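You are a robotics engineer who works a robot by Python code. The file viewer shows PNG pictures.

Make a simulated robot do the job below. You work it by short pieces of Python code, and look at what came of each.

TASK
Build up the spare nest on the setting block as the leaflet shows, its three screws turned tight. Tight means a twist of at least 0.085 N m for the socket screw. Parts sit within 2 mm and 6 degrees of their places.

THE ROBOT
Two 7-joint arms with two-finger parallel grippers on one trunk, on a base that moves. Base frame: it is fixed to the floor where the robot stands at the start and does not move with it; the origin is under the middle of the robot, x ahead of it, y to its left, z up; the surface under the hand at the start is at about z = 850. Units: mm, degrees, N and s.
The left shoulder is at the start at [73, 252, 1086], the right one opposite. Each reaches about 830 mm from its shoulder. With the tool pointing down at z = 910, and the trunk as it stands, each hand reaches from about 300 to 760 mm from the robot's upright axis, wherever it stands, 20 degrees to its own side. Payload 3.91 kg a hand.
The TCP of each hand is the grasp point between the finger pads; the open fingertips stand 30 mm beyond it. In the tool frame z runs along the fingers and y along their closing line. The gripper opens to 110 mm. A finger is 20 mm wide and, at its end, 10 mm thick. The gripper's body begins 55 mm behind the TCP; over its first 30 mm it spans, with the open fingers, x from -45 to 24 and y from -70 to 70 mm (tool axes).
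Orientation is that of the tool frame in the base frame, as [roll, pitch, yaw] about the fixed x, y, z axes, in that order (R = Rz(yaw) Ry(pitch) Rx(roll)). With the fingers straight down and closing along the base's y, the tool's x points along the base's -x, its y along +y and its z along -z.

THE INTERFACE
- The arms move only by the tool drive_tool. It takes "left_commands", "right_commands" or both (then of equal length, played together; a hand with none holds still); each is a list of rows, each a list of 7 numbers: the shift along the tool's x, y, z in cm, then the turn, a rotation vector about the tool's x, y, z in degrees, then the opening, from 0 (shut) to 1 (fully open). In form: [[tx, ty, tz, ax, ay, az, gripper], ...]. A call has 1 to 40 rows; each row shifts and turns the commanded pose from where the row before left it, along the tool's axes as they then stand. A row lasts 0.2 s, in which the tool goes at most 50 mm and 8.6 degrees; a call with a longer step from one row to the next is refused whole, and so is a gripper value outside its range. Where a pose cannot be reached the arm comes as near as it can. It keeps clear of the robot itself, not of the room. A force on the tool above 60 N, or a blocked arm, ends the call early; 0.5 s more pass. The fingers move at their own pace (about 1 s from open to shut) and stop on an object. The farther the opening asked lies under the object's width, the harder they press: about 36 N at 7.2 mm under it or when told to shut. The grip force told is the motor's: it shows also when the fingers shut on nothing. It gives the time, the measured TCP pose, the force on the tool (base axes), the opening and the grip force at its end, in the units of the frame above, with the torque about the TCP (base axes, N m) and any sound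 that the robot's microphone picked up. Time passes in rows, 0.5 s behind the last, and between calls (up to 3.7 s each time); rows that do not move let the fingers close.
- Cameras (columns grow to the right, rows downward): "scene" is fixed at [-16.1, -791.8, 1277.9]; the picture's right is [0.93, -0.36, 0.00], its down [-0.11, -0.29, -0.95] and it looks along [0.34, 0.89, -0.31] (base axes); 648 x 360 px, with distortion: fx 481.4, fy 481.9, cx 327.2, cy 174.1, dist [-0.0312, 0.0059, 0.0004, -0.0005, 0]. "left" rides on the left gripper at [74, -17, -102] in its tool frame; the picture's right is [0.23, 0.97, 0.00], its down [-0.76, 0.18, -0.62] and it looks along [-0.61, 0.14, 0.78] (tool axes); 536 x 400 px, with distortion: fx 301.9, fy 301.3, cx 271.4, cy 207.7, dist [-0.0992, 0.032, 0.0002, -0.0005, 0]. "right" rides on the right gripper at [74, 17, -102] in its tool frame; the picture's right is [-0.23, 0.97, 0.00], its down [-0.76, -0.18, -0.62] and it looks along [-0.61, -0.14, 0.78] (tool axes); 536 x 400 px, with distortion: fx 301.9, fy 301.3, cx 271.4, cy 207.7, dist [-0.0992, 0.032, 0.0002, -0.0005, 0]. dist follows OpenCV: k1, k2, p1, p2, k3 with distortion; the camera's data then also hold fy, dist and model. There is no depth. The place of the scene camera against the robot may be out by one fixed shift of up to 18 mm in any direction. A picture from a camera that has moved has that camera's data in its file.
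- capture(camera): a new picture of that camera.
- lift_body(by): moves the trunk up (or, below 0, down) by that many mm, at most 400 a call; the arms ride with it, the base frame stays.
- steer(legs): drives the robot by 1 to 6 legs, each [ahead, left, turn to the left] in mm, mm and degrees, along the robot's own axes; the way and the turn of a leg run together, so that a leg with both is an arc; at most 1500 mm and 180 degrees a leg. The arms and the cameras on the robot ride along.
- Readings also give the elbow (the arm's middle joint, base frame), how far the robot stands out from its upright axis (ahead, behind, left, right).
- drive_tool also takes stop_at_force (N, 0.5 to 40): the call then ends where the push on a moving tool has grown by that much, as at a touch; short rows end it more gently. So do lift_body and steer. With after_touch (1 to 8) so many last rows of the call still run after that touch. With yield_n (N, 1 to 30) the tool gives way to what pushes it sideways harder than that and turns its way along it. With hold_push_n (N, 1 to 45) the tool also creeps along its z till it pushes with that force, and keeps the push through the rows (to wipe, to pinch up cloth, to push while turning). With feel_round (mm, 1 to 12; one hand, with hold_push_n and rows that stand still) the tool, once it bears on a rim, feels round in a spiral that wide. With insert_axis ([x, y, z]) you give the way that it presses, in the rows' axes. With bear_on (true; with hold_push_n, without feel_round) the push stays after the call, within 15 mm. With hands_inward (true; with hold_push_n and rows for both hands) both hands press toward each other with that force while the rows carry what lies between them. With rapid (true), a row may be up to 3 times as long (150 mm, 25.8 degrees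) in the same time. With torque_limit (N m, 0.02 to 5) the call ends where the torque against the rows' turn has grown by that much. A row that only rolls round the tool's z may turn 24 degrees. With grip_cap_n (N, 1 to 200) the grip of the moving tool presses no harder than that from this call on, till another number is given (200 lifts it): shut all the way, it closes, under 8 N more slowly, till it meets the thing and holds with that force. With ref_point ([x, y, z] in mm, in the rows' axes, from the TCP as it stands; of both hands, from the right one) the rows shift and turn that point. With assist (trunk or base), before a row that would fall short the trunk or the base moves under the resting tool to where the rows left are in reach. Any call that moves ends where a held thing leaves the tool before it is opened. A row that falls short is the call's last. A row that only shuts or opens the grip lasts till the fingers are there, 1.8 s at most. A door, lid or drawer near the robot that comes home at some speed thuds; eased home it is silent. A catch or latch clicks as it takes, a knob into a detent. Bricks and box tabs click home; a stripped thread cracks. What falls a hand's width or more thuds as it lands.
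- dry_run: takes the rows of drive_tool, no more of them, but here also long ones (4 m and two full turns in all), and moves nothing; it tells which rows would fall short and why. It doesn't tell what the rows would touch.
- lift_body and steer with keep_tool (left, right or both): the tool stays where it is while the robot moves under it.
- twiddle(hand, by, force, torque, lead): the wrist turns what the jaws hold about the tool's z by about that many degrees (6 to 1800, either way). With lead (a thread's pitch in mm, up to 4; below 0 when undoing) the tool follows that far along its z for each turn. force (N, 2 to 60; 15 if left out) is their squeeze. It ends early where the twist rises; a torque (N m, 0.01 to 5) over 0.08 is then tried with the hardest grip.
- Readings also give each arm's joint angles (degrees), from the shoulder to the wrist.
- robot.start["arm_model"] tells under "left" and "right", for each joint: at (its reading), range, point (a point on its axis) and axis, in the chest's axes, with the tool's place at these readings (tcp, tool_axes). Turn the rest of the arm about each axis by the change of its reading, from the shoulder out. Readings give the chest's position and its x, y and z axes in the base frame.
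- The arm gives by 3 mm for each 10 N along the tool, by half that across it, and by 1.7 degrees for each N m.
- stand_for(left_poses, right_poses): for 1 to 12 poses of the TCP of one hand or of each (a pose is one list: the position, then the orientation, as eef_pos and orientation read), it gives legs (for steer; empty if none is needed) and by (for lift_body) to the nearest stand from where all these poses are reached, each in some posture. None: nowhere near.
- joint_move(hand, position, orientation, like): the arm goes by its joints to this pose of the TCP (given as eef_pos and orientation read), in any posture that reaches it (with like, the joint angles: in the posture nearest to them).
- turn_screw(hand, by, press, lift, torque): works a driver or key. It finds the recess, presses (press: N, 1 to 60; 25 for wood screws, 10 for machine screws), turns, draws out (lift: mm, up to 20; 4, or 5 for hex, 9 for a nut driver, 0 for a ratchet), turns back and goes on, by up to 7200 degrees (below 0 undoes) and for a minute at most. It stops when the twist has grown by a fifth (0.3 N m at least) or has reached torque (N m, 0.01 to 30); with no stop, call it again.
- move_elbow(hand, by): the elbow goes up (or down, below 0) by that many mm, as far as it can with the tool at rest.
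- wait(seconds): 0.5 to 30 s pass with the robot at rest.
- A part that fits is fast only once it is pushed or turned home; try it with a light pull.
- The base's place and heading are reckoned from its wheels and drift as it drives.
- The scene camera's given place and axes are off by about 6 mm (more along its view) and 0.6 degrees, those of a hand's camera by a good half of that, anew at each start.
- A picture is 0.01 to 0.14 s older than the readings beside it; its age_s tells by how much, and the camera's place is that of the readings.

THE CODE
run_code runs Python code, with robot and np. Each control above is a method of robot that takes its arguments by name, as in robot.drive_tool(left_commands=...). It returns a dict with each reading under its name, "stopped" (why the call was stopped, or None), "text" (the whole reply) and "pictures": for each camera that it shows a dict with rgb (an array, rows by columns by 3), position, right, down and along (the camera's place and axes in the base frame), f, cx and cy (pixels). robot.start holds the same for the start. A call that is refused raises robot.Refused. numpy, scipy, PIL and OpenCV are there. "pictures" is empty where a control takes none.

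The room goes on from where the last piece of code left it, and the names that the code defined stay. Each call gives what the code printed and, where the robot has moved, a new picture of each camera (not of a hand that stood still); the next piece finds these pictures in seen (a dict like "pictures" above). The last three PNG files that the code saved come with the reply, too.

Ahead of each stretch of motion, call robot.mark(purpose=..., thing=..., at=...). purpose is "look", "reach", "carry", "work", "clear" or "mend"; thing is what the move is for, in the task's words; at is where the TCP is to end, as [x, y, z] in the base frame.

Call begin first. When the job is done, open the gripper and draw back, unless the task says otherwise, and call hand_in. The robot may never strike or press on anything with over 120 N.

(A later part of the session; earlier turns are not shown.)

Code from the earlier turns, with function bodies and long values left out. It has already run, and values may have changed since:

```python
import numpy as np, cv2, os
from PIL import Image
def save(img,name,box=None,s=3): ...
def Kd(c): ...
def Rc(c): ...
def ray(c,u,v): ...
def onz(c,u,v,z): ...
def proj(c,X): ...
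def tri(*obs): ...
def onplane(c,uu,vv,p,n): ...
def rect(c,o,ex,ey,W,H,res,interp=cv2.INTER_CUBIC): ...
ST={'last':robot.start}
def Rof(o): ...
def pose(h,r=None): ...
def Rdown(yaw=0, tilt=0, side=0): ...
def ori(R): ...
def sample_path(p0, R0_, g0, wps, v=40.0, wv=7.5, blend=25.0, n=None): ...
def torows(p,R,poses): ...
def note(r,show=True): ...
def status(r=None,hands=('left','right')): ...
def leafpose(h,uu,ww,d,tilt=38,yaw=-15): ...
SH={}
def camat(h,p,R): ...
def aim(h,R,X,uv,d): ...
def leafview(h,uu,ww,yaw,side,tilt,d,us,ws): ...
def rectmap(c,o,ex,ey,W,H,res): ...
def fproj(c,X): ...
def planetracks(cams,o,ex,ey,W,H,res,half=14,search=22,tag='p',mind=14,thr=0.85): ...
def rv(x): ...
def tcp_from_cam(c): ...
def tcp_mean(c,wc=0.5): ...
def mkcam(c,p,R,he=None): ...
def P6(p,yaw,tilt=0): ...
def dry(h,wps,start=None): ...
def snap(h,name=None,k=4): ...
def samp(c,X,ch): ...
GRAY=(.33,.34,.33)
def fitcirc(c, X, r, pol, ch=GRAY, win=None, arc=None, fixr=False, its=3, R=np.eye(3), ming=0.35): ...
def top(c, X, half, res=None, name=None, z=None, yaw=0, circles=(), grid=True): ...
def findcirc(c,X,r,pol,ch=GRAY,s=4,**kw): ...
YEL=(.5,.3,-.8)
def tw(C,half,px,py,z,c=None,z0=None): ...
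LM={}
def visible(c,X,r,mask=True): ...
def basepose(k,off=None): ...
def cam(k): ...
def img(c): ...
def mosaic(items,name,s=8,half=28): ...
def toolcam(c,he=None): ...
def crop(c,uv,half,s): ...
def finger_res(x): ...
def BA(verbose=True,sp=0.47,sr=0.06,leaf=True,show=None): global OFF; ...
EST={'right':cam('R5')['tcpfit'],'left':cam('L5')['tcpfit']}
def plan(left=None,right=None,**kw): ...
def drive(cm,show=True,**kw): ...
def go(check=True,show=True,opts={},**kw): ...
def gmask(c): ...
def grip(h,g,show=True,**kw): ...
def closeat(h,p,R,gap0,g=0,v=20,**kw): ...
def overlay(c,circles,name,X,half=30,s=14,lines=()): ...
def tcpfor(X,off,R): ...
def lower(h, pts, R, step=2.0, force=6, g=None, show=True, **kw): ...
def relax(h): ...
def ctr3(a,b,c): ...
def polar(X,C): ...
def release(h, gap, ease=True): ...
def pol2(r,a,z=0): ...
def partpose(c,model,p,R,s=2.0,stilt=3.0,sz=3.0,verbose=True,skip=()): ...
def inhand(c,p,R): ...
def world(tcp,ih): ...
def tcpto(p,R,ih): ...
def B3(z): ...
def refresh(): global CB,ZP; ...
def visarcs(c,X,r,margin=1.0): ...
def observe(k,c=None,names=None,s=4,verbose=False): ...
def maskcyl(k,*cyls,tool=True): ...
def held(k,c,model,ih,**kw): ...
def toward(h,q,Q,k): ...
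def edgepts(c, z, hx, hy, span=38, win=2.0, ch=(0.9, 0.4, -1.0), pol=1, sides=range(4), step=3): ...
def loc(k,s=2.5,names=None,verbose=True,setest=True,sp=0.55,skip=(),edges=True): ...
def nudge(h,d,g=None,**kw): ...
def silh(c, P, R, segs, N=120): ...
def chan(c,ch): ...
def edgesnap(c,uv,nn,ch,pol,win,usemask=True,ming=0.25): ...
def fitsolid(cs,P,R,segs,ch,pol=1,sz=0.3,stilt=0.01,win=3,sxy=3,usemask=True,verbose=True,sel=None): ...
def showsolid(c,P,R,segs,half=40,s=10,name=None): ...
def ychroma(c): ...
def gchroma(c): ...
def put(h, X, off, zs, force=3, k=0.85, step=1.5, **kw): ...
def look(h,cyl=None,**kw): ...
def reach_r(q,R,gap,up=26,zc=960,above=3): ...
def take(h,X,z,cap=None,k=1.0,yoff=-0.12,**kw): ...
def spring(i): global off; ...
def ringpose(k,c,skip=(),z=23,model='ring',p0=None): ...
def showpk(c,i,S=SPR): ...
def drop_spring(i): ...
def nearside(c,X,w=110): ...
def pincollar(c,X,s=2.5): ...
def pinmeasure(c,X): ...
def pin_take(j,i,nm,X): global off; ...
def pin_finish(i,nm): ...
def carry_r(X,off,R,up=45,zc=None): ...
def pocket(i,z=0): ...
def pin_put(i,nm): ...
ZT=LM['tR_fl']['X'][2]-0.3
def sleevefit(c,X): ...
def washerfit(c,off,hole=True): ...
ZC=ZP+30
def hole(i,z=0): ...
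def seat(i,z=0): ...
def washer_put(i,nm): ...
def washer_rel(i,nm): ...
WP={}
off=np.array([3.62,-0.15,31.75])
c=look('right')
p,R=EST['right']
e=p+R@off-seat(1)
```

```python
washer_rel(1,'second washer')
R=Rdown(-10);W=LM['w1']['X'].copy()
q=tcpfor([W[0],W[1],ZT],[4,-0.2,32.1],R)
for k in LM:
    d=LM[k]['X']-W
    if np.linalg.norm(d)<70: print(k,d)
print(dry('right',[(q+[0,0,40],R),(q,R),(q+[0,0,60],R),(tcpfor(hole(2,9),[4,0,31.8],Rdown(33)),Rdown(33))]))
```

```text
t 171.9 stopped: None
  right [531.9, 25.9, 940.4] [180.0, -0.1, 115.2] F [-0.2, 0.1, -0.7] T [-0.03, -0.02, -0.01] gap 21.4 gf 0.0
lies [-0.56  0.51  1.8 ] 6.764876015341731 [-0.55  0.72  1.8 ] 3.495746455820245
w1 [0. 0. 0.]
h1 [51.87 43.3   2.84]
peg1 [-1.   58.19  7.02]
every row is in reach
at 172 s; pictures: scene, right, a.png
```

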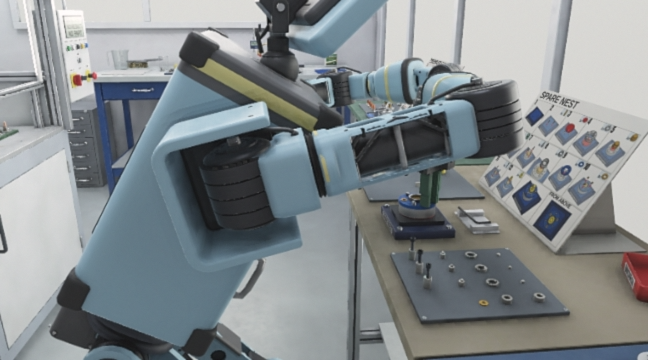

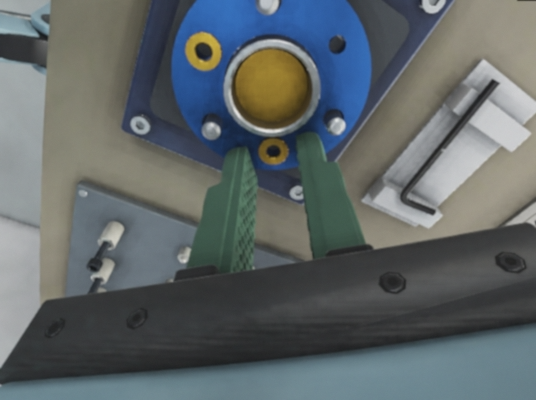

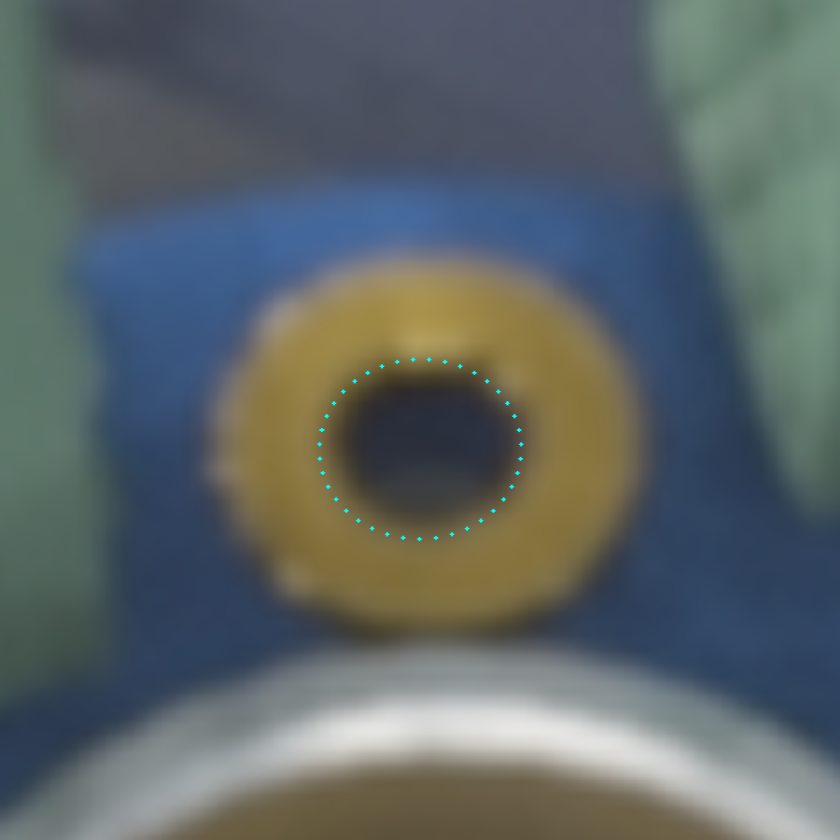

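```python
R=Rdown(-15);W=LM['w1']['X'].copy()
q=tcpfor([W[0],W[1],ZT],[4,-0.2,32.1],R)
robot.mark(purpose='reach',thing='third washer',at=list(q))
reach_r(q,R,22,up=24,zc=964,above=4)
c=look('right')
f=findcirc(c,W,6.85,1,YEL,s=1.5);print(f['X'],f['r'],f['inl'])
p,R=EST['right'];print('washer in tool',R.T@(f['X']-p))
```

```text
t 174.5 stopped: None
  right [459.5, -262.0, 892.4] [-179.9, 0.2, 165.0] F [-0.8, -0.3, 0.1] T [0.03, -0.02, 0.04] gap 21.4 gf 0.0
R67 lm {'w1': 0.12, 'h1': 0.09, 'h2': 0.16, 'peg1': 0.18, 'peg2': 0.38} edge pts 0
  tcp [ 460.19 -262.08  891.57] vs expected [-1.48 -0.6  -0.49] rot [-0.14 -0.18  0.02] vs readings [ 0.76 -0.54 -0.06]
[ 457.71 -260.69  857.29] 6.7441161058500905 0.9548872180451128
washer in tool [ 2.88  0.76 34.27]
at 175 s; pictures: scene, right
```

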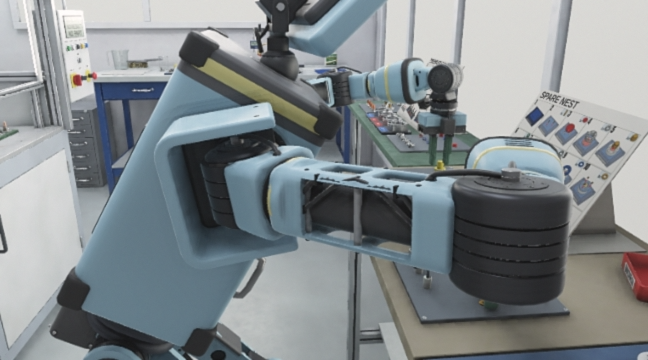

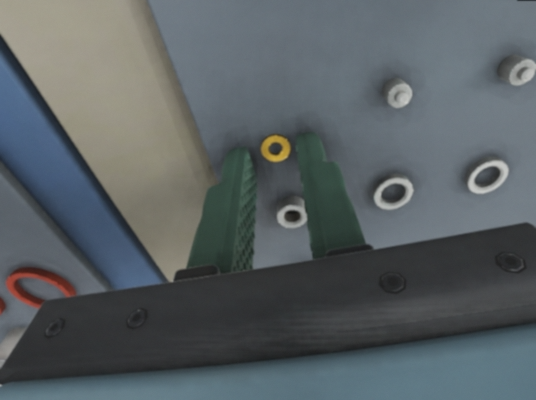

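```python
R=Rdown(-15);W=f['X'].copy()
q=tcpfor([W[0],W[1],ZT],[4,-0.2,32.1],R)
lower('right',[q+[0,0,1.2],q+[0,0,-1.6]],R,step=1.5,force=2.5)
grip('right',0,grip_cap_n=15)
LM['w1']['gone']=True
c=look('right');p,R=EST['right'];zt=p[2]-857.29
f,g=washerfit(c,[4,-0.2,zt]);print(zt)
```

```text
t 175.7 stopped: None
  right [461.5, -260.9, 887.3] [-179.9, 0.2, 164.9] F [1.1, -0.7, -0.4] T [0.01, 0.0, -0.01] gap 21.4 gf 0.1
t 176.8 stopped: None
  right [461.6, -260.9, 887.2] [-179.9, 0.0, 164.9] F [-0.5, -0.5, -0.1] T [-0.03, -0.02, 0.01] gap 12.6 gf 12.3
R68 lm {'h1': 0.1, 'h2': 0.12, 'peg1': 0.05, 'peg2': 0.22} edge pts 0
  tcp [ 461.59 -261.54  887.36] vs expected [-0.04 -0.01  0.9 ] rot [-0.03  0.04 -0.07] vs readings [-0.27  0.04  0.72]
  washer outer (array([ 5.88, -0.25, 30.07]), np.float64(6.81), 1.0) hole (array([ 5.89, -0.31, 30.07]), np.float64(3.58), 0.88)
30.072553472522486
at 177 s; pictures: scene, right
```

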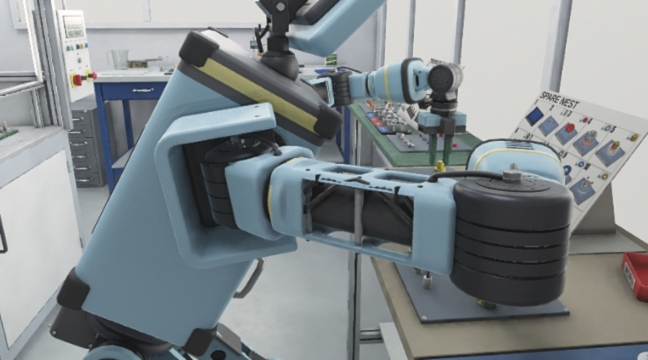

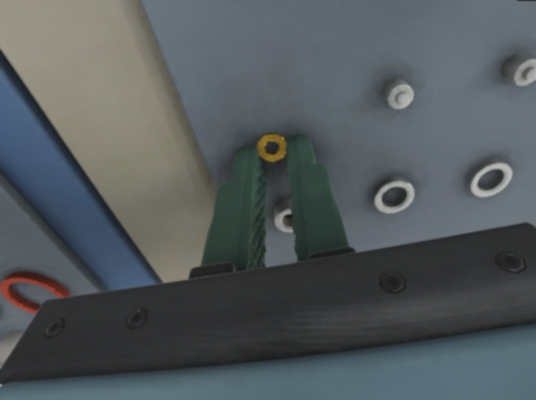

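```python
off=np.array([5.88,-0.28,31.75]);R=Rdown(30)
robot.mark(purpose='carry',thing='third washer',at=list(tcpfor(seat(2),off,R)))
carry_r(hole(2,9),off,R,up=35,zc=964)
c=look('right')
f,g=washerfit(c,off-[0,0,1.7])
p,R=EST['right'];print('washer - seat',p+R@off-seat(2))
```

```text
t 179.8 stopped: None
  right [549.5, 84.0, 948.1] [-179.9, 0.0, -150.0] F [-0.2, 0.1, -0.3] T [-0.04, -0.01, -0.02] gap 12.6 gf 12.6
R69 lm {'tL_nr': 0.01, 'b_nl': 0.17, 'b_fr': 0.14, 'b_fl': 0.14} edge pts 32
  tcp [550.6   84.2  947.77] vs expected [-0.49  1.23 -0.46] rot [-0.18 -0.02 -0.03] vs readings [ 0.08 -0.97  0.07]
  washer outer (array([ 6.09, -0.35, 30.05]), np.float64(6.97), 0.95) hole (array([ 5.8 , -0.39, 30.05]), np.float64(3.63), 0.82)
washer - seat [-0.73  1.24  8.55]
at 180 s; pictures: scene, right
```

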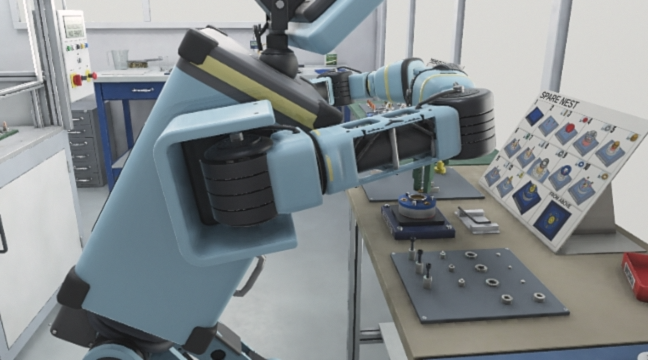

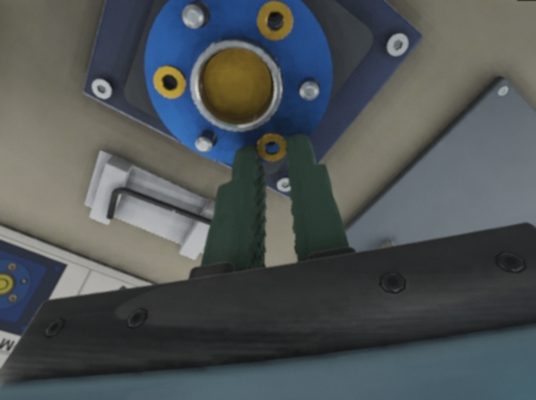

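```python
off=np.array([5.92,-0.35,31.75])
put('right',seat(2),off,[3,0.2],step=2.0,k=0.9,force=2)
c=look('right');p,R=EST['right'];e=p+R@off-seat(2);print('washer - seat',e)
if np.hypot(*e[:2])<0.7 and e[2]<0.9: washer_rel(2,'third washer')
```

```text
t 181.2 stopped: None
  right [551.9, 82.4, 939.0] [-180.0, 0.1, -150.2] F [1.3, 0.0, 1.1] T [-0.01, 0.0, 0.01] gap 12.6 gf 12.2
R70 lm {'tL_nr': 0.08, 'b_nl': 0.18, 'b_fr': 0.06} edge pts 28
  tcp [552.81  81.93 939.26] vs expected [ 1.55 -1.23 -0.16] rot [ 0.1  -0.04 -0.09] vs readings [ 0.17 -0.75  0.87]
washer - seat [ 1.5  -1.05  0.03]
at 181 s; pictures: scene, right
```

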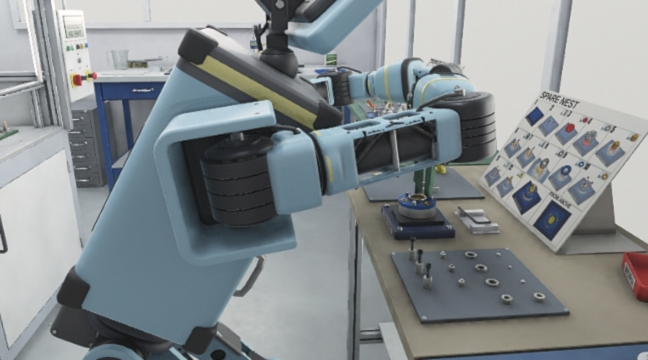

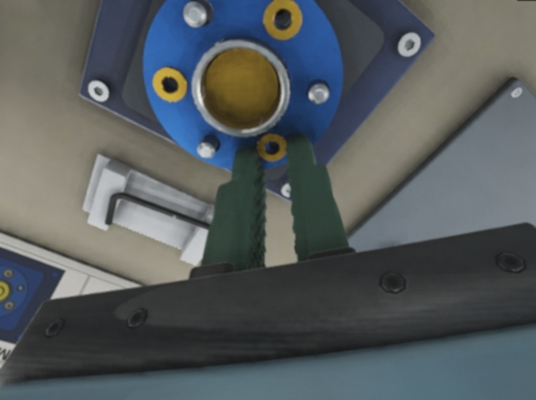

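```python
nudge('right',[-1.15,0.8,0.25])
c=look('right');p,R=EST['right'];e=p+R@off-seat(2);print('washer - seat',e)
f,g=washerfit(c,off-[0,0,1.7])
if np.hypot(*e[:2])<0.75 and e[2]<0.9: washer_rel(2,'third washer')
```

```text
t 181.7 stopped: None
  right [550.8, 83.4, 939.5] [-179.9, 0.0, -150.0] F [0.2, 0.2, 0.7] T [-0.02, -0.01, 0.0] gap 12.6 gf 12.5
R71 lm {'tL_nr': 0.02, 'b_nl': 0.19, 'b_fr': 0.12, 'b_fl': 0.04} edge pts 30
  tcp [550.46  82.94 939.49] vs expected [-1.2   0.22 -0.02] rot [-0.03  0.02  0.07] vs readings [-0.68 -0.37 -0.07]
washer - seat [-0.86 -0.06  0.26]
  washer outer (array([ 5.98, -0.26, 30.05]), np.float64(6.82), 0.81) hole (array([ 5.88, -0.29, 30.05]), np.float64(3.68), 0.9)
at 182 s; pictures: scene
```

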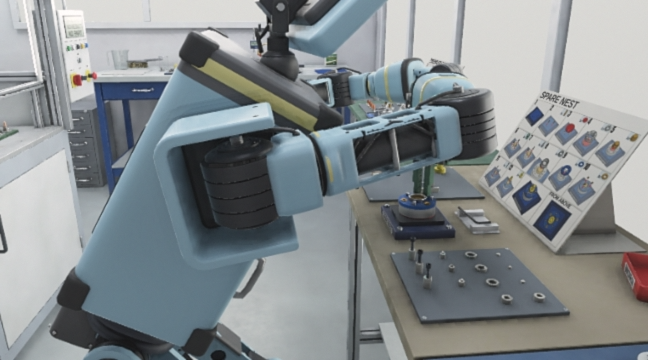

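```python
washer_rel(2,'third washer')
c=cam('R62');print(c['position'])
mosaic([(cam(k),(640,35,871)) for k in ['R62','R64','R69']],'b.png',s=3,half=100)
```

```text
t 182.3 stopped: None
  right [552.3, 82.8, 939.0] [-179.9, 0.0, -150.0] F [-0.3, 0.3, -1.0] T [0.02, -0.01, -0.03] gap 21.3 gf 0.1
lies [-0.68 -0.21  1.8 ] 6.767611564854555 [-0.65 -0.11  1.8 ] 3.5677005795703547
[ 516.48   95.26 1043.  ]
at 182 s; pictures: scene, right, a.png, b.png
```

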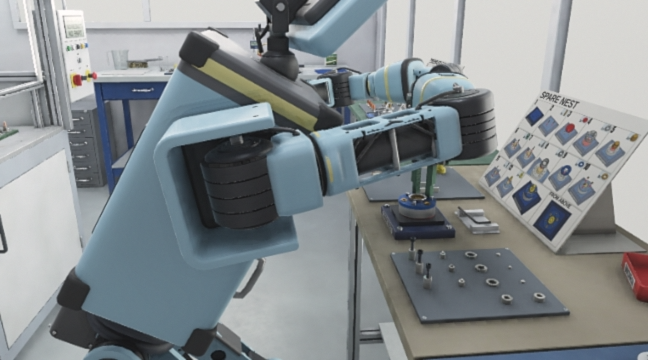

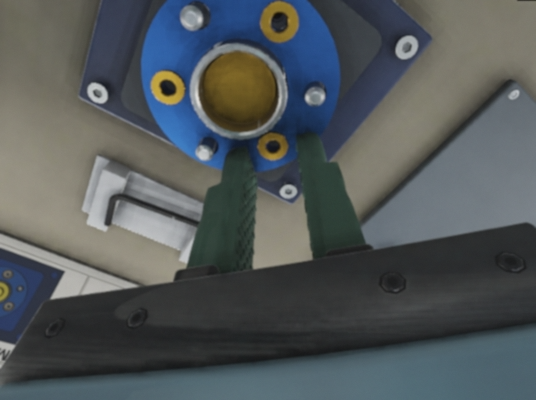

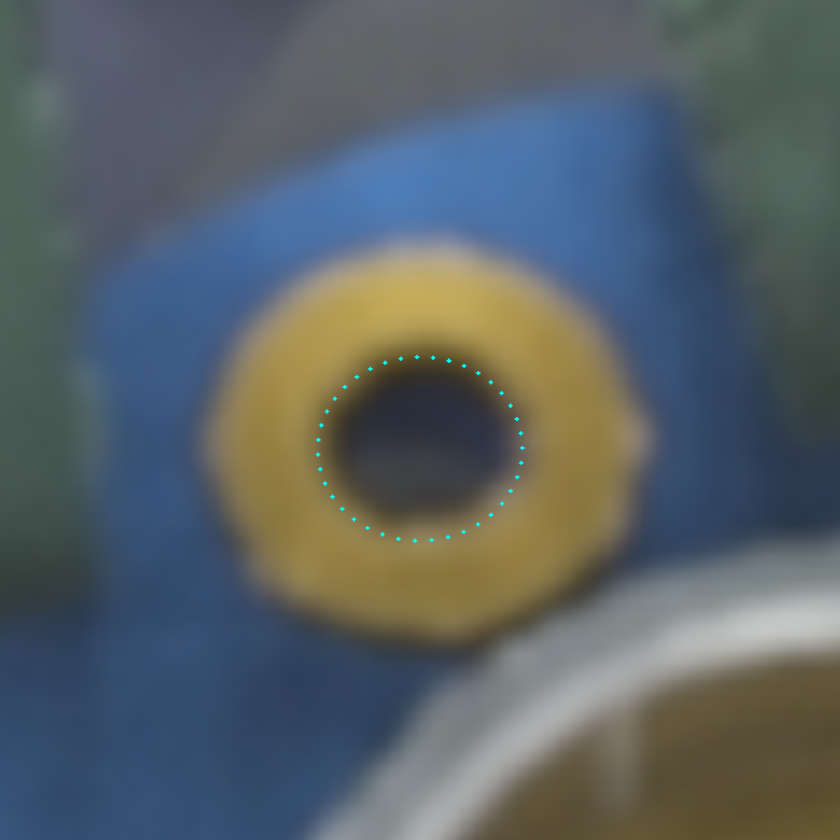

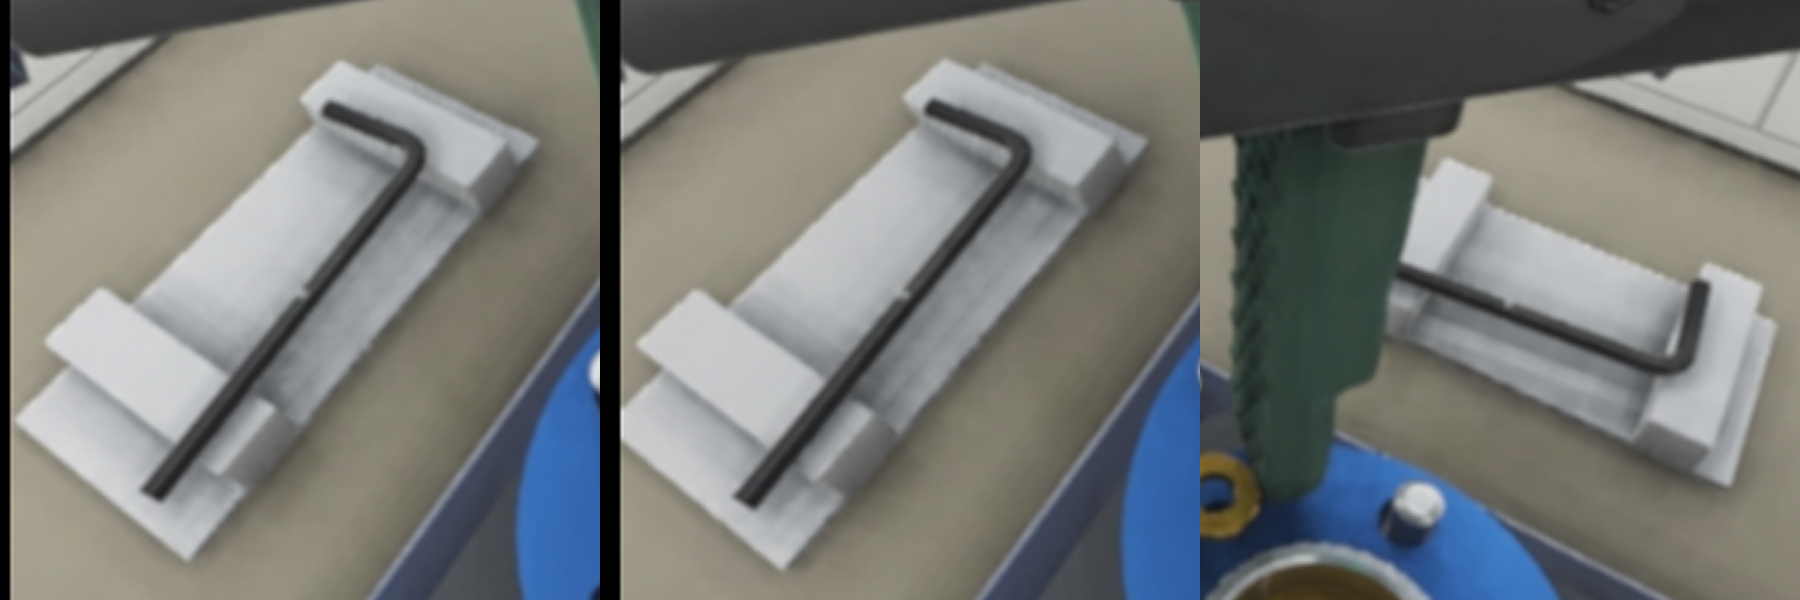

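```python
SC=[np.array(x) for x in [(398.3,-185.5,897.7),(412.7,-137.6,897.7),(425.9,-89.9,897.7)]]
def seenin(X,margin=15,keys=None):
    out=[]
    for k in keys or SH:
        if 'hand' not in SH[k]: continue
        try: c=cam(k)
        except Exception: continue
        d=np.array(X,float)-c['position']
        if d@c['along']<20: continue
        if (d@c['along'])/np.linalg.norm(d)<0.62: continue
        uv=fproj(c,X)
        if margin<uv[0]<536-margin and margin<uv[1]<400-margin:
            m=gmask(SH[k])[int(uv[1]),int(uv[0])]
            out.append((k,round(float(np.linalg.norm(d))),int(m),round(float(np.degrees(np.arcsin(-d[2]/np.linalg.norm(d))))),round(float(np.degrees(np.arctan2(d[1],d[0]))))))
    return out
for s in SC: print(seenin(s))
```

```text
[('R0', 397, 255, 72, -68), ('R24', 380, 0, 22, -105), ('R25', 376, 0, 20, -105), ('R26', 376, 0, 20, -105), ('R39', 129, 255, 62, 24), ('R40', 114, 255, 58, 23), ('R45', 169, 255, 42, -87), ('R46', 158, 255, 37, -88), ('R47', 382, 0, 22, -106), ('R48', 380, 0, 22, -105), ('R49', 376, 0, 21, -105), ('R50', 376, 0, 21, -105), ('L39', 582, 0, 16, -120), ('R62', 337, 0, 26, -113), ('R63', 335, 0, 25, -113), ('R64', 335, 0, 24, -113), ('R65', 335, 0, 24, -113), ('R66', 335, 0, 24, -113)]
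[('R0', 389, 255, 77, -48), ('R24', 334, 0, 25, -105), ('R25', 330, 0, 23, -105), ('R26', 330, 0, 23, -105), ('R39', 152, 255, 49, 46), ('R45', 139, 255, 55, -75), ('R46', 125, 255, 50, -76), ('R47', 336, 0, 26, -105), ('R48', 335, 0, 25, -105), ('R49', 330, 0, 24, -105), ('R50', 330, 0, 24, -105), ('L39', 536, 0, 18, -122), ('R62', 293, 0, 30, -114), ('R63', 291, 0, 29, -114), ('R64', 290, 0, 28, -114), ('R65', 290, 0, 28, -114), ('R66', 290, 0, 28, -114)]
[('R0', 386, 255, 79, -13), ('R8', 229, 255, 46, -85), ('R24', 290, 0, 29, -105), ('R25', 285, 0, 27, -105), ('R26', 285, 0, 27, -105), ('R45', 122, 255, 68, -41), ('R46', 106, 255, 65, -43), ('R47', 292, 0, 30, -105), ('R48', 290, 0, 29, -105), ('R49', 285, 0, 28, -105), ('R50', 285, 0, 28, -105), ('L39', 491, 0, 20, -124), ('R62', 252, 255, 35, -116), ('R63', 249, 255, 34, -116), ('R64', 248, 255, 34, -117), ('R65', 248, 255, 34, -116), ('R66', 248, 255, 34, -116)]
at 182 s; pictures: none, as the robot has not moved
```

```python
mosaic([(cam(k),SC[0]-[0,0,18]) for k in ['R39','R45','R46']],'a.png',s=6,half=50)
mosaic([(cam(k),SC[1]-[0,0,18]) for k in ['R39','R45','R46']],'b.png',s=6,half=50)
mosaic([(cam(k),SC[2]-[0,0,18]) for k in ['R8','R45','R62']],'c.png',s=6,half=50)
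```

```text
at 182 s; pictures: a.png, b.png, c.png
```

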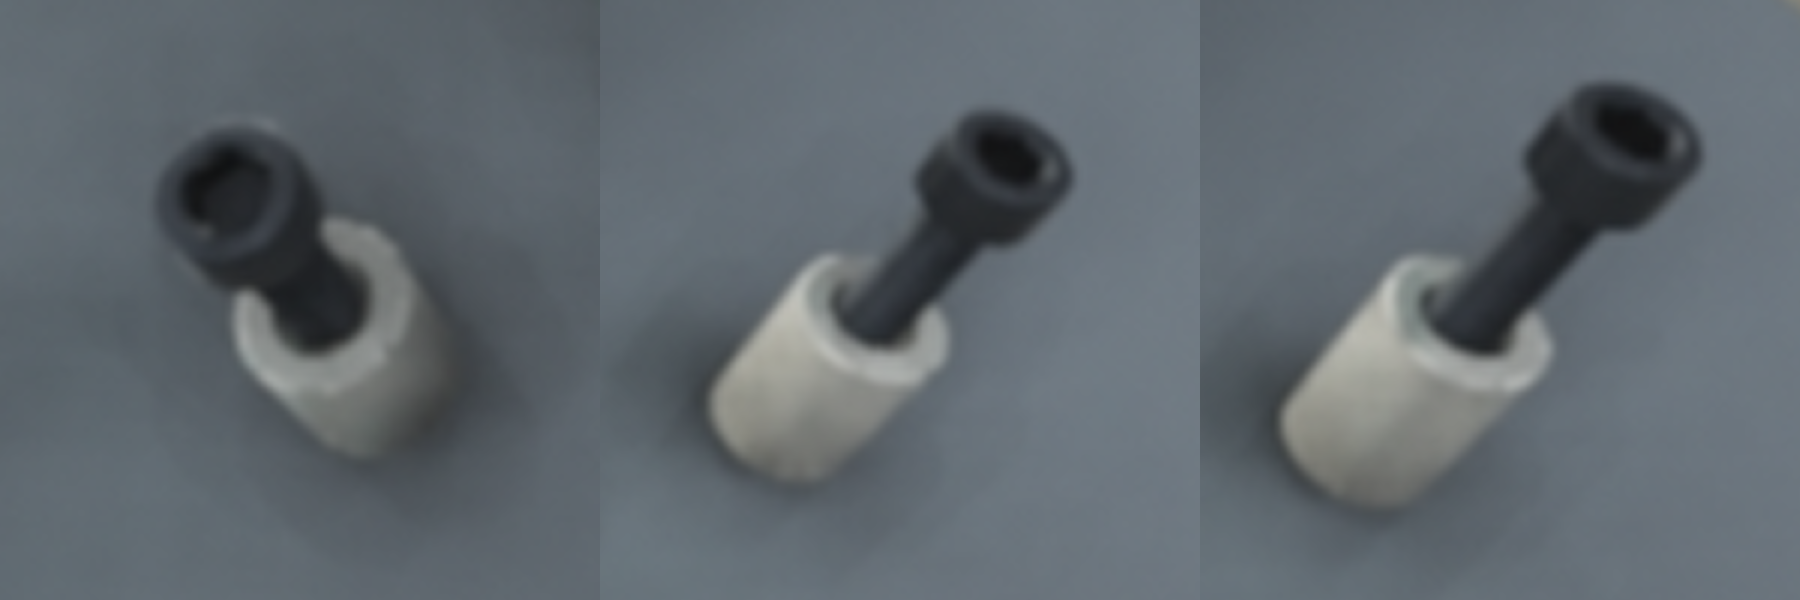

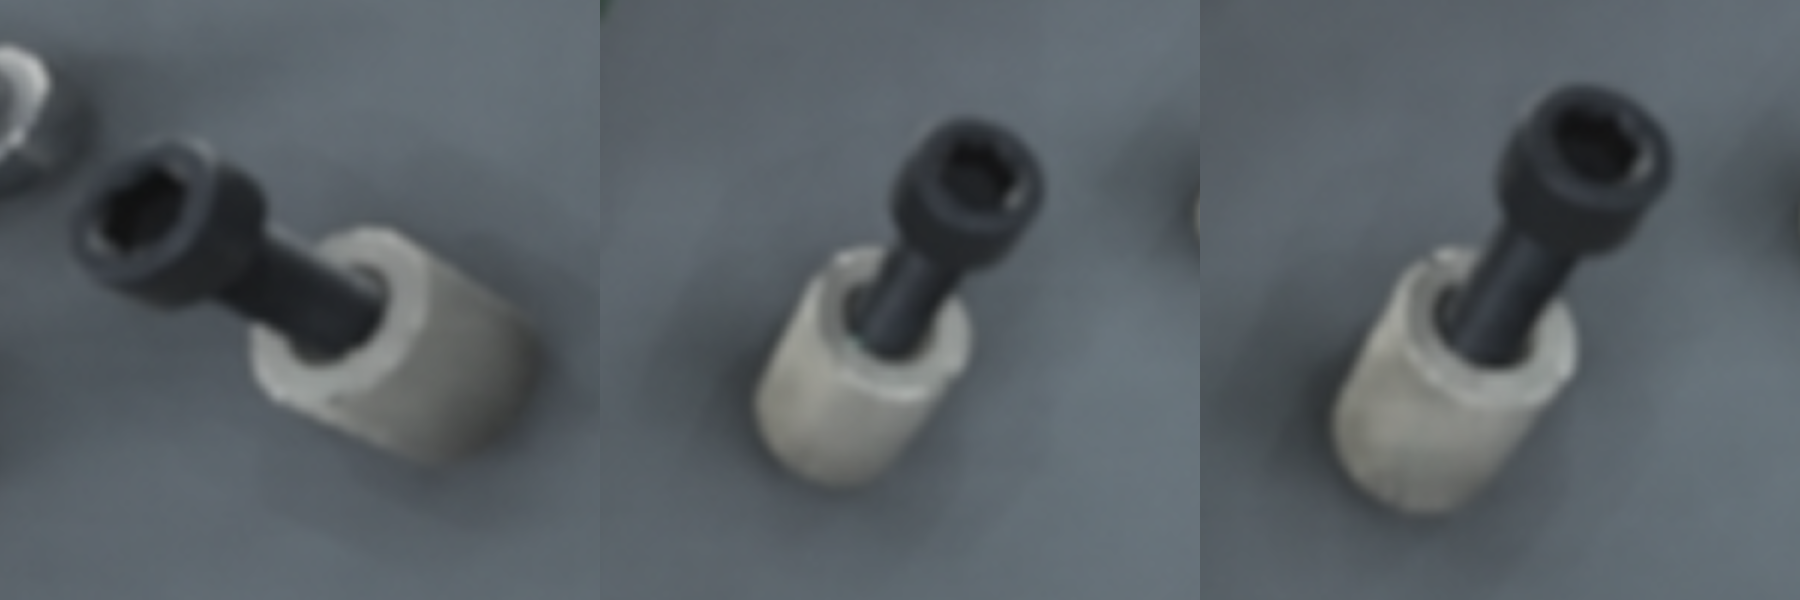

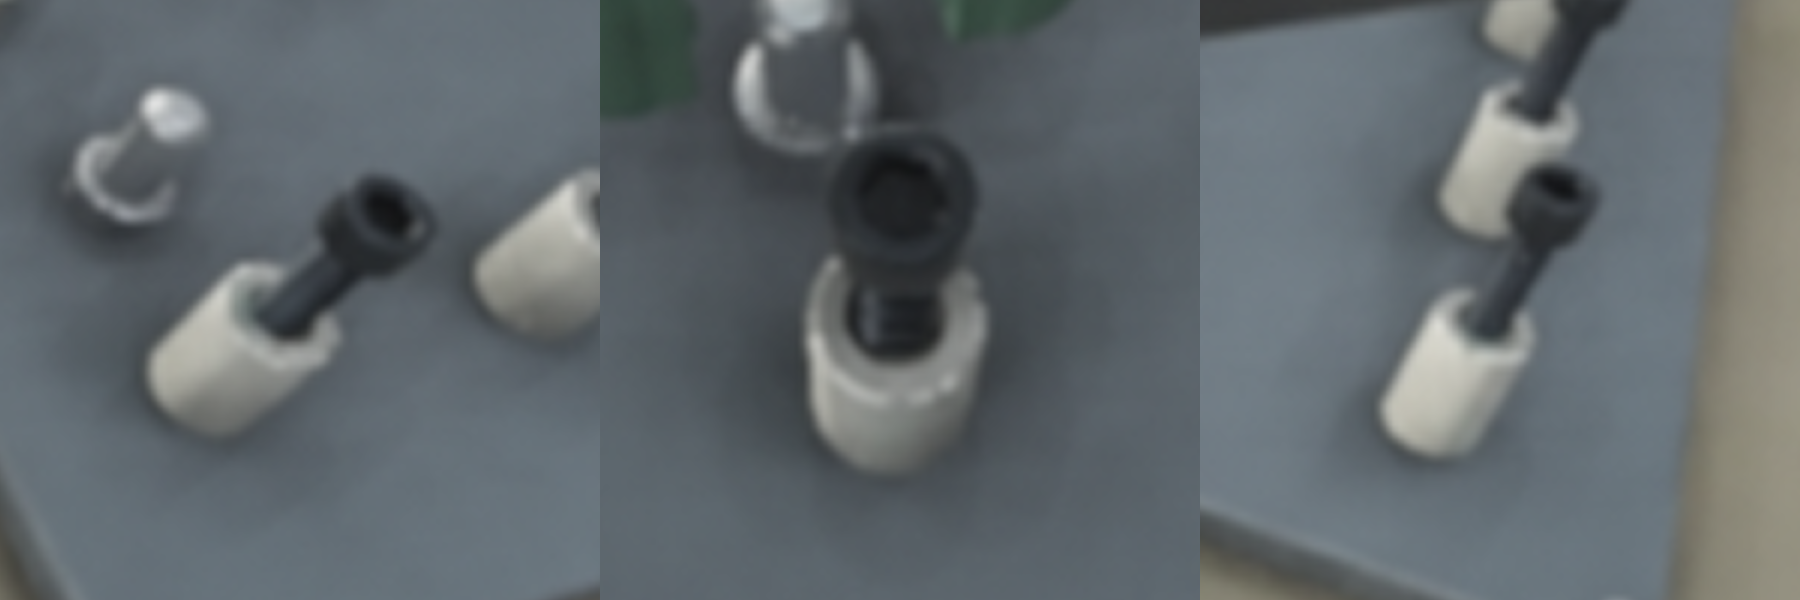

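```python
def screwsegs(rh=5.0,hh=6.0,rs=2.9,L=20): return [[(rh-.5,0),(rh,-.5),(rh,-hh)],[(rs,-hh+.01),(rs,-L)]]
SV={0:['R39','R45','R46'],1:['R39','R45','R46'],2:['R8','R45','R46','R62']}
SCP={}
for i in range(3):
    cs=[cam(k) for k in SV[i]]
    for rh,rs in ((5,2.9),(5,2.5),(4.6,2.5)):
        P,R=fitsolid(cs,SC[i],np.eye(3),screwsegs(rh,6,rs,L=17),GRAY,pol=-1,sz=2,stilt=4,sel=lambda L:L[:,2]>-15)
        if (rh,rs)==(5,2.9): SCP[i]=(P,R)
    fs=[findcirc(c,np.r_[(SCP[i][0])[:2],876.5],6.3,1,GRAY,s=2) for c in cs]
    print([(f['X'],round(f['r'],2)) for f in fs if f])
Image.fromarray(np.hstack([showsolid(cam(k),*SCP[i],screwsegs(),30,10) for i,k in ((0,'R46'),(1,'R39'),(2,'R8'))])).save('a.png')
```

```text
solid [ 399.14 -185.85  899.39] tilt [-6.54  1.35] grow px -0.47 mad px 0.15 n 329
  solid [ 399.19 -185.97  899.37] tilt [-5.06  1.92] grow px -0.39 mad px 0.13 n 337
  solid [ 399.14 -186.07  899.41] tilt [-2.9   1.92] grow px 0.33 mad px 0.14 n 363
[(array([ 398.47, -186.45,  876.5 ]), np.float64(6.58)), (array([ 399.08, -184.7 ,  876.5 ]), np.float64(6.71)), (array([ 399.1, -184.6,  876.5]), np.float64(6.65))]
  solid [ 412.7  -138.33  899.36] tilt [1.92 0.49] grow px -0.46 mad px 0.18 n 327
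  solid [ 412.53 -138.31  899.34] tilt [ 1.69 -2.17] grow px -0.48 mad px 0.20 n 324
  solid [ 412.58 -138.3   899.25] tilt [ 2.36 -0.68] grow px 0.40 mad px 0.15 n 318
[(array([ 411.9 , -138.91,  876.5 ]), np.float64(6.54)), (array([ 412.51, -137.07,  876.5 ]), np.float64(6.66)), (array([ 412.5 , -137.12,  876.5 ]), np.float64(6.61))]
  solid [426.1  -89.88 899.48] tilt [-2.01  1.93] grow px -0.39 mad px 0.14 n 344
  solid [426.1  -89.88 899.45] tilt [-2.35  1.87] grow px -0.36 mad px 0.14 n 355
  solid [426.18 -90.12 899.69] tilt [3.73 2.43] grow px 0.14 mad px 0.16 n 405
[(array([426.13, -88.53, 876.5 ]), np.float64(6.72)), (array([425.82, -89.55, 876.5 ]), np.float64(6.63)), (array([425.88, -89.58, 876.5 ]), np.float64(6.59)), (array([427.2 , -87.56, 876.5 ]), np.float64(6.71))]
at 182 s; pictures: a.png
```

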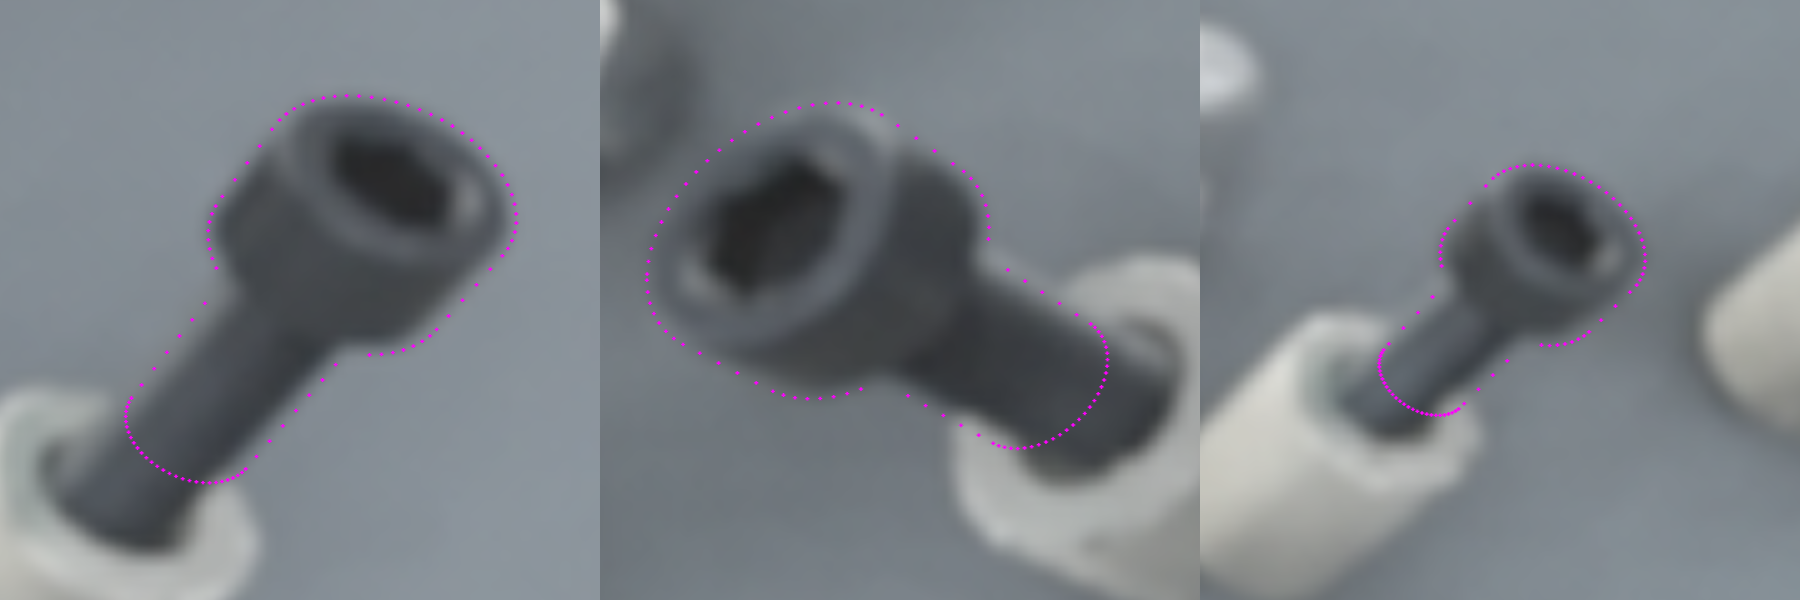

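```python
SCH=[np.array(x) for x in [(426.1,-89.9,899.35),(412.6,-138.3,899.35),(399.15,-185.95,899.35)]]
SEG=lambda L=20: [[(4.4,0),(4.85,-.45),(4.85,-6)],[(2.65,-5.99),(2.65,-L)]]
R=Rdown(-16);q=tcpfor(SCH[0],[0,-0.2,26.0],R)
print(q,dry('right',[(q+[0,0,40],R),(q,R),(q+[0,0,75],R),(hole(0,80),R),(hole(0,39),R)]))
print(ST['last']['right_joints'] if 'right_joints' in ST['last'] else list(ST['last'].keys()))
print([(j['at'],j['range']) for j in robot.start['arm_model']['right']['joints']] if 'joints' in robot.start['arm_model']['right'] else robot.start['arm_model']['right'])
robot.mark(purpose='reach',thing='first screw',at=list(q))
reach_r(q,R,22,up=24,zc=968,above=6)
c=look('right')
P,Q=fitsolid([c,cam('R45'),cam('R8')],SCH[0],np.eye(3),SEG(17),GRAY,pol=-1,sz=1,stilt=1,sel=lambda L:L[:,2]>-15)
p,R=EST['right'];print('head in tool',R.T@(P-p))
showsolid(c,P,Q,SEG(),40,10,'a.png');
```

```text
[426.16 -89.71 925.35] every row is in reach
['stopped', 'text', 't', 'left_eef_pos', 'left_orientation', 'left_contact_force', 'left_mean force', 'left_ft_torque', 'left_finger_gap', 'left_finger_force', 'left_joint angles', 'left_elbow', 'right_eef_pos', 'right_orientation', 'right_contact_force', 'right_mean force', 'right_ft_torque', 'right_finger_gap', 'right_finger_force', 'right_joint angles', 'right_elbow', "right joints allow a turn about the tool's z of", 'trunk travel left (down, up)', 'robot x, y, heading', 'stands out', 'chest position', 'chest axes', 'pictures']
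{'at': [145.39, 22.24, -70.43, 93.82, -62.67, 115.16, -97.99], 'range': [[-66.0, 170.0], [-23.0, 147.0], [-147.0, 147.0], [2.0, 144.0], [-164.0, 164.0], [-115.0, 115.0], [-172.0, 172.0]], 'point': [[20.0, -182.0, 0.0], [20.0, -252.0, 0.0], [72.5, -289.8, 76.1], [192.8, -351.8, 268.0], [197.8, -273.3, 334.3], [175.2, -86.3, 424.5], [203.4, -86.2, 377.2]], 'axis': [[0.0, -1.0, 0.0], [0.823, 0.0, -0.5681], [0.5258, -0.3784, 0.7618], [-0.8475, -0.31, 0.4309], [-0.108, 0.8955, 0.4319], [-0.8508, 0.1415, -0.5061], [0.5114, 0.0013, -0.8594]], 'slides': [False, False, False, False, False, False, False], 'tcp': [272.4, -86.0, 261.2], 'tool_axes': [[-0.8594, 0.0026, -0.5114], [0.0015, 1.0, 0.0024], [0.5114, 0.0013, -0.8594]]}
t 184.7 stopped: None
  right [426.1, -87.9, 933.1] [-180.0, -0.4, 163.9] F [-0.6, 0.1, 0.1] T [0.0, -0.05, 0.02] gap 21.3 gf 0.1
R73 lm {'peg1': 0.16, 'peg3': 0.09, 'tR_nl': 0.18, 'b_nr': 0.08} edge pts 0
  tcp [426.54 -88.72 931.65] vs expected [0.38 0.99 0.3 ] rot [ 0.09  0.43 -0.11] vs readings [ 0.49 -0.46  0.07]
  solid [425.95 -89.87 899.62] tilt [0.5  0.86] grow px -0.24 mad px 0.21 n 314
head in tool [ 0.01 -1.25 32.03]
at 185 s; pictures: scene, right, a.png
```

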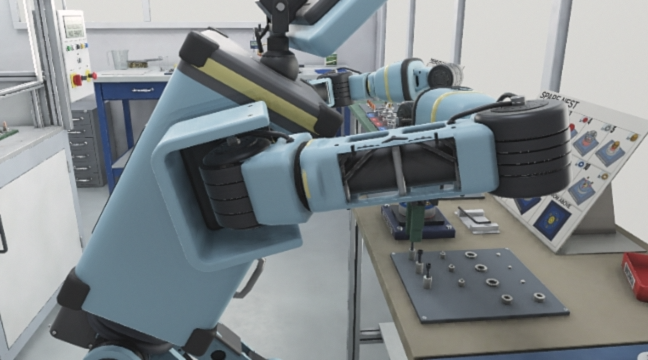

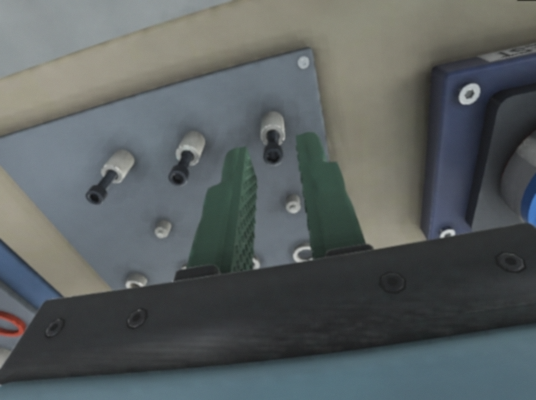

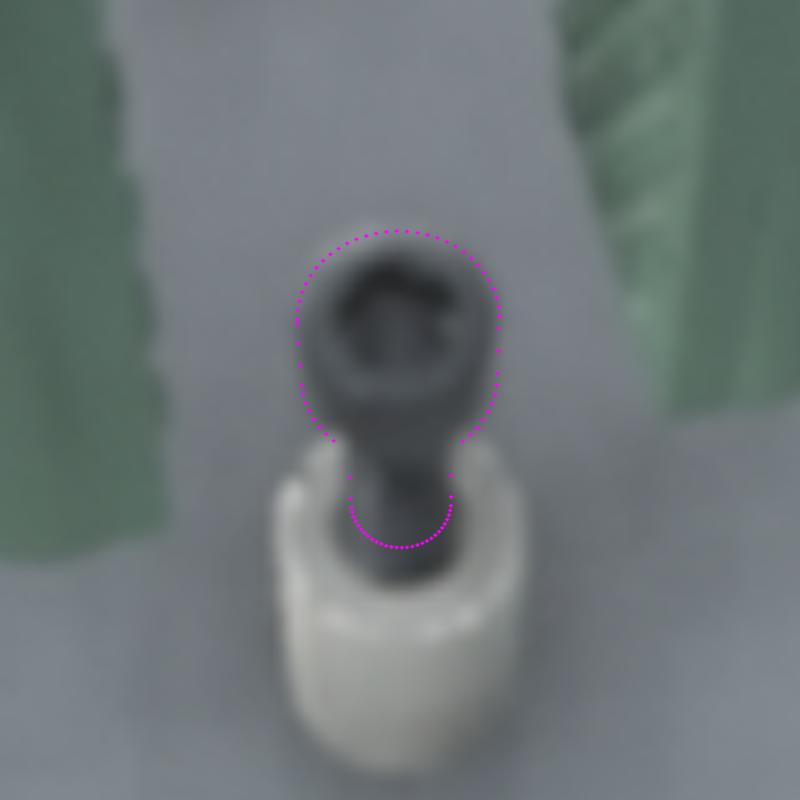

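```python
take('right',SCH[0],925.4,cap=20,k=0.65,yoff=-0.2)
c=look('right');p,R=EST['right']
tc=toolcam(SH[c['name']]);RT=np.diag([-1.,1,-1])
print('expected head in tool',R.T@(SCH[0]-p))
f=findcirc(tc,R.T@(SCH[0]-p),2.7,-1,GRAY,s=1.5);print(f)
im=crop(tc,fproj(tc,[0,0,35]),40,10);Image.fromarray(np.ascontiguousarray(im[::-1,::-1])).save('a.png')
```

```text
t 186.4 stopped: None
  right [426.3, -90.5, 926.9] [180.0, -0.4, 164.0] F [0.1, 0.0, 0.0] T [-0.02, 0.01, 0.05] gap 8.4 gf 23.6
R74 lm {'peg1': 0.05, 'tR_nl': 0.04, 'b_nr': 0.04} edge pts 0
  tcp [426.49 -89.63 925.71] vs expected [ 0.2  -0.27  0.31] rot [-0.01 -0.05  0.08] vs readings [-0.16  0.53 -0.04]
expected head in tool [ 0.12 -0.35 26.36]
{'X': array([-0.14, -0.84, 26.36]), 'r': np.float64(3.9168369931668825), 'mad': 0.1703550838630701, 'inl': 0.4074074074074074, 'uv': array([273.63, 162.96]), 'g': 4.324853718280792}
at 186 s; pictures: scene, right, a.png
```

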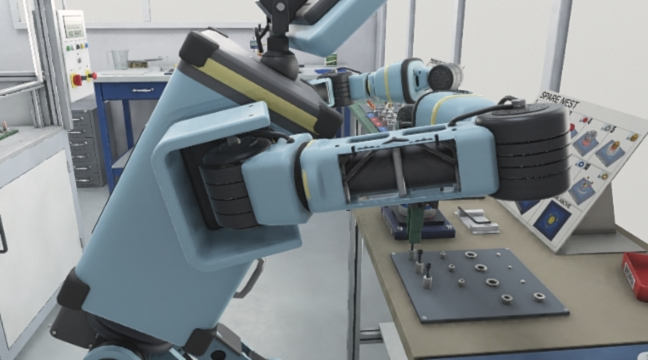

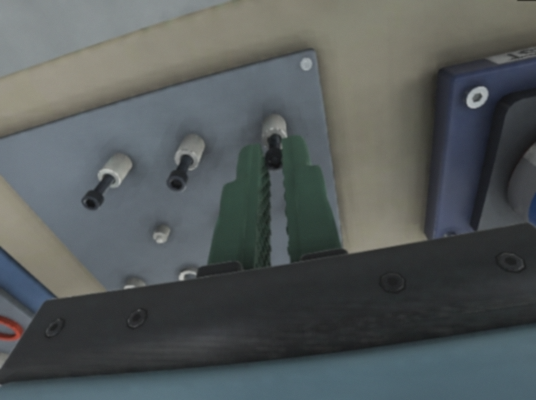

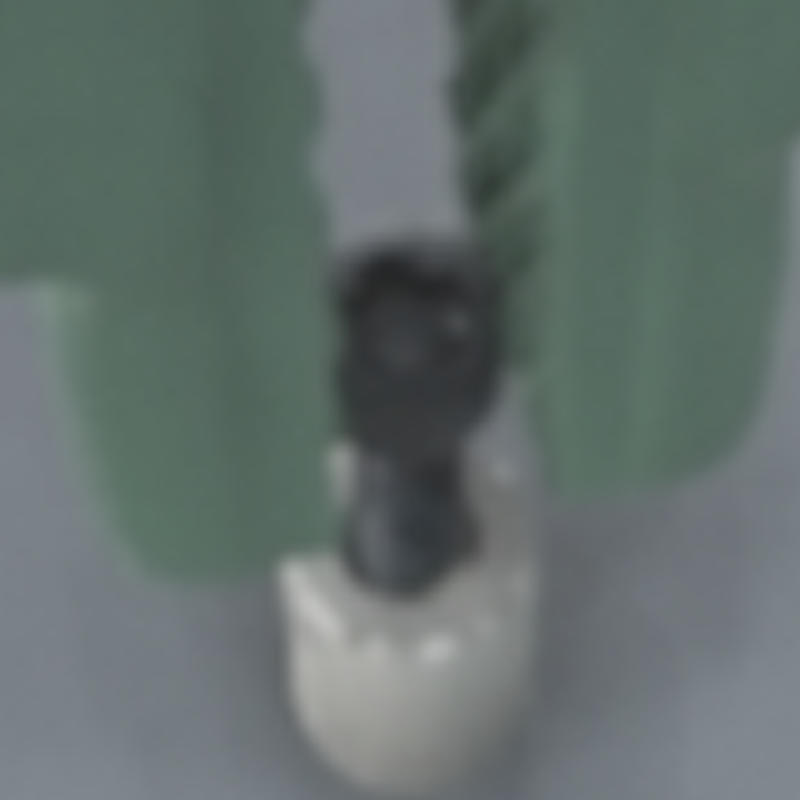

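```python
off=np.array([0.1,-0.2,69.8]);R=Rdown(-16)
robot.mark(purpose='carry',thing='first screw',at=list(tcpfor(seat(0,-30),off,R)))
p=EST['right'][0];X=WP[0].copy();X[2]=ZC+10;q=tcpfor(X,off,R);d=(q-p)*[1,1,0];d/=np.linalg.norm(d)
go(right=[(p+[0,0,46],None,None),(np.r_[p[:2]+d[:2]*35,1000],R,None),(np.r_[q[:2]-d[:2]*8,1000],R,None),(q,R,None)],blend=11)
c=look('right');tc=toolcam(SH[c['name']])
im=crop(tc,fproj(tc,[0,0,55]),45,10);Image.fromarray(np.ascontiguousarray(im[::-1,::-1])).save('a.png')
```

```text
t 188.5 stopped: None
  right [496.8, 68.0, 987.2] [-179.8, 0.1, 164.0] F [-0.2, 0.1, 0.2] T [-0.03, 0.01, 0.0] gap 8.4 gf 23.0
R75 lm {'h1': 0.09, 'h2': 0.0, 'h3': 0.12, 'peg1': 0.18, 'peg3': 0.35, 'tR_nl': 0.06, 'b_nr': 0.05, 'b_nl': 0.16, 'b_fl': 0.11} edge pts 65
  tcp [495.5   67.81 988.17] vs expected [-1.05  0.09  0.88] rot [-0.19 -0.01 -0.02] vs readings [-0.45 -0.32  0.93]
at 188 s; pictures: scene, right, a.png
```

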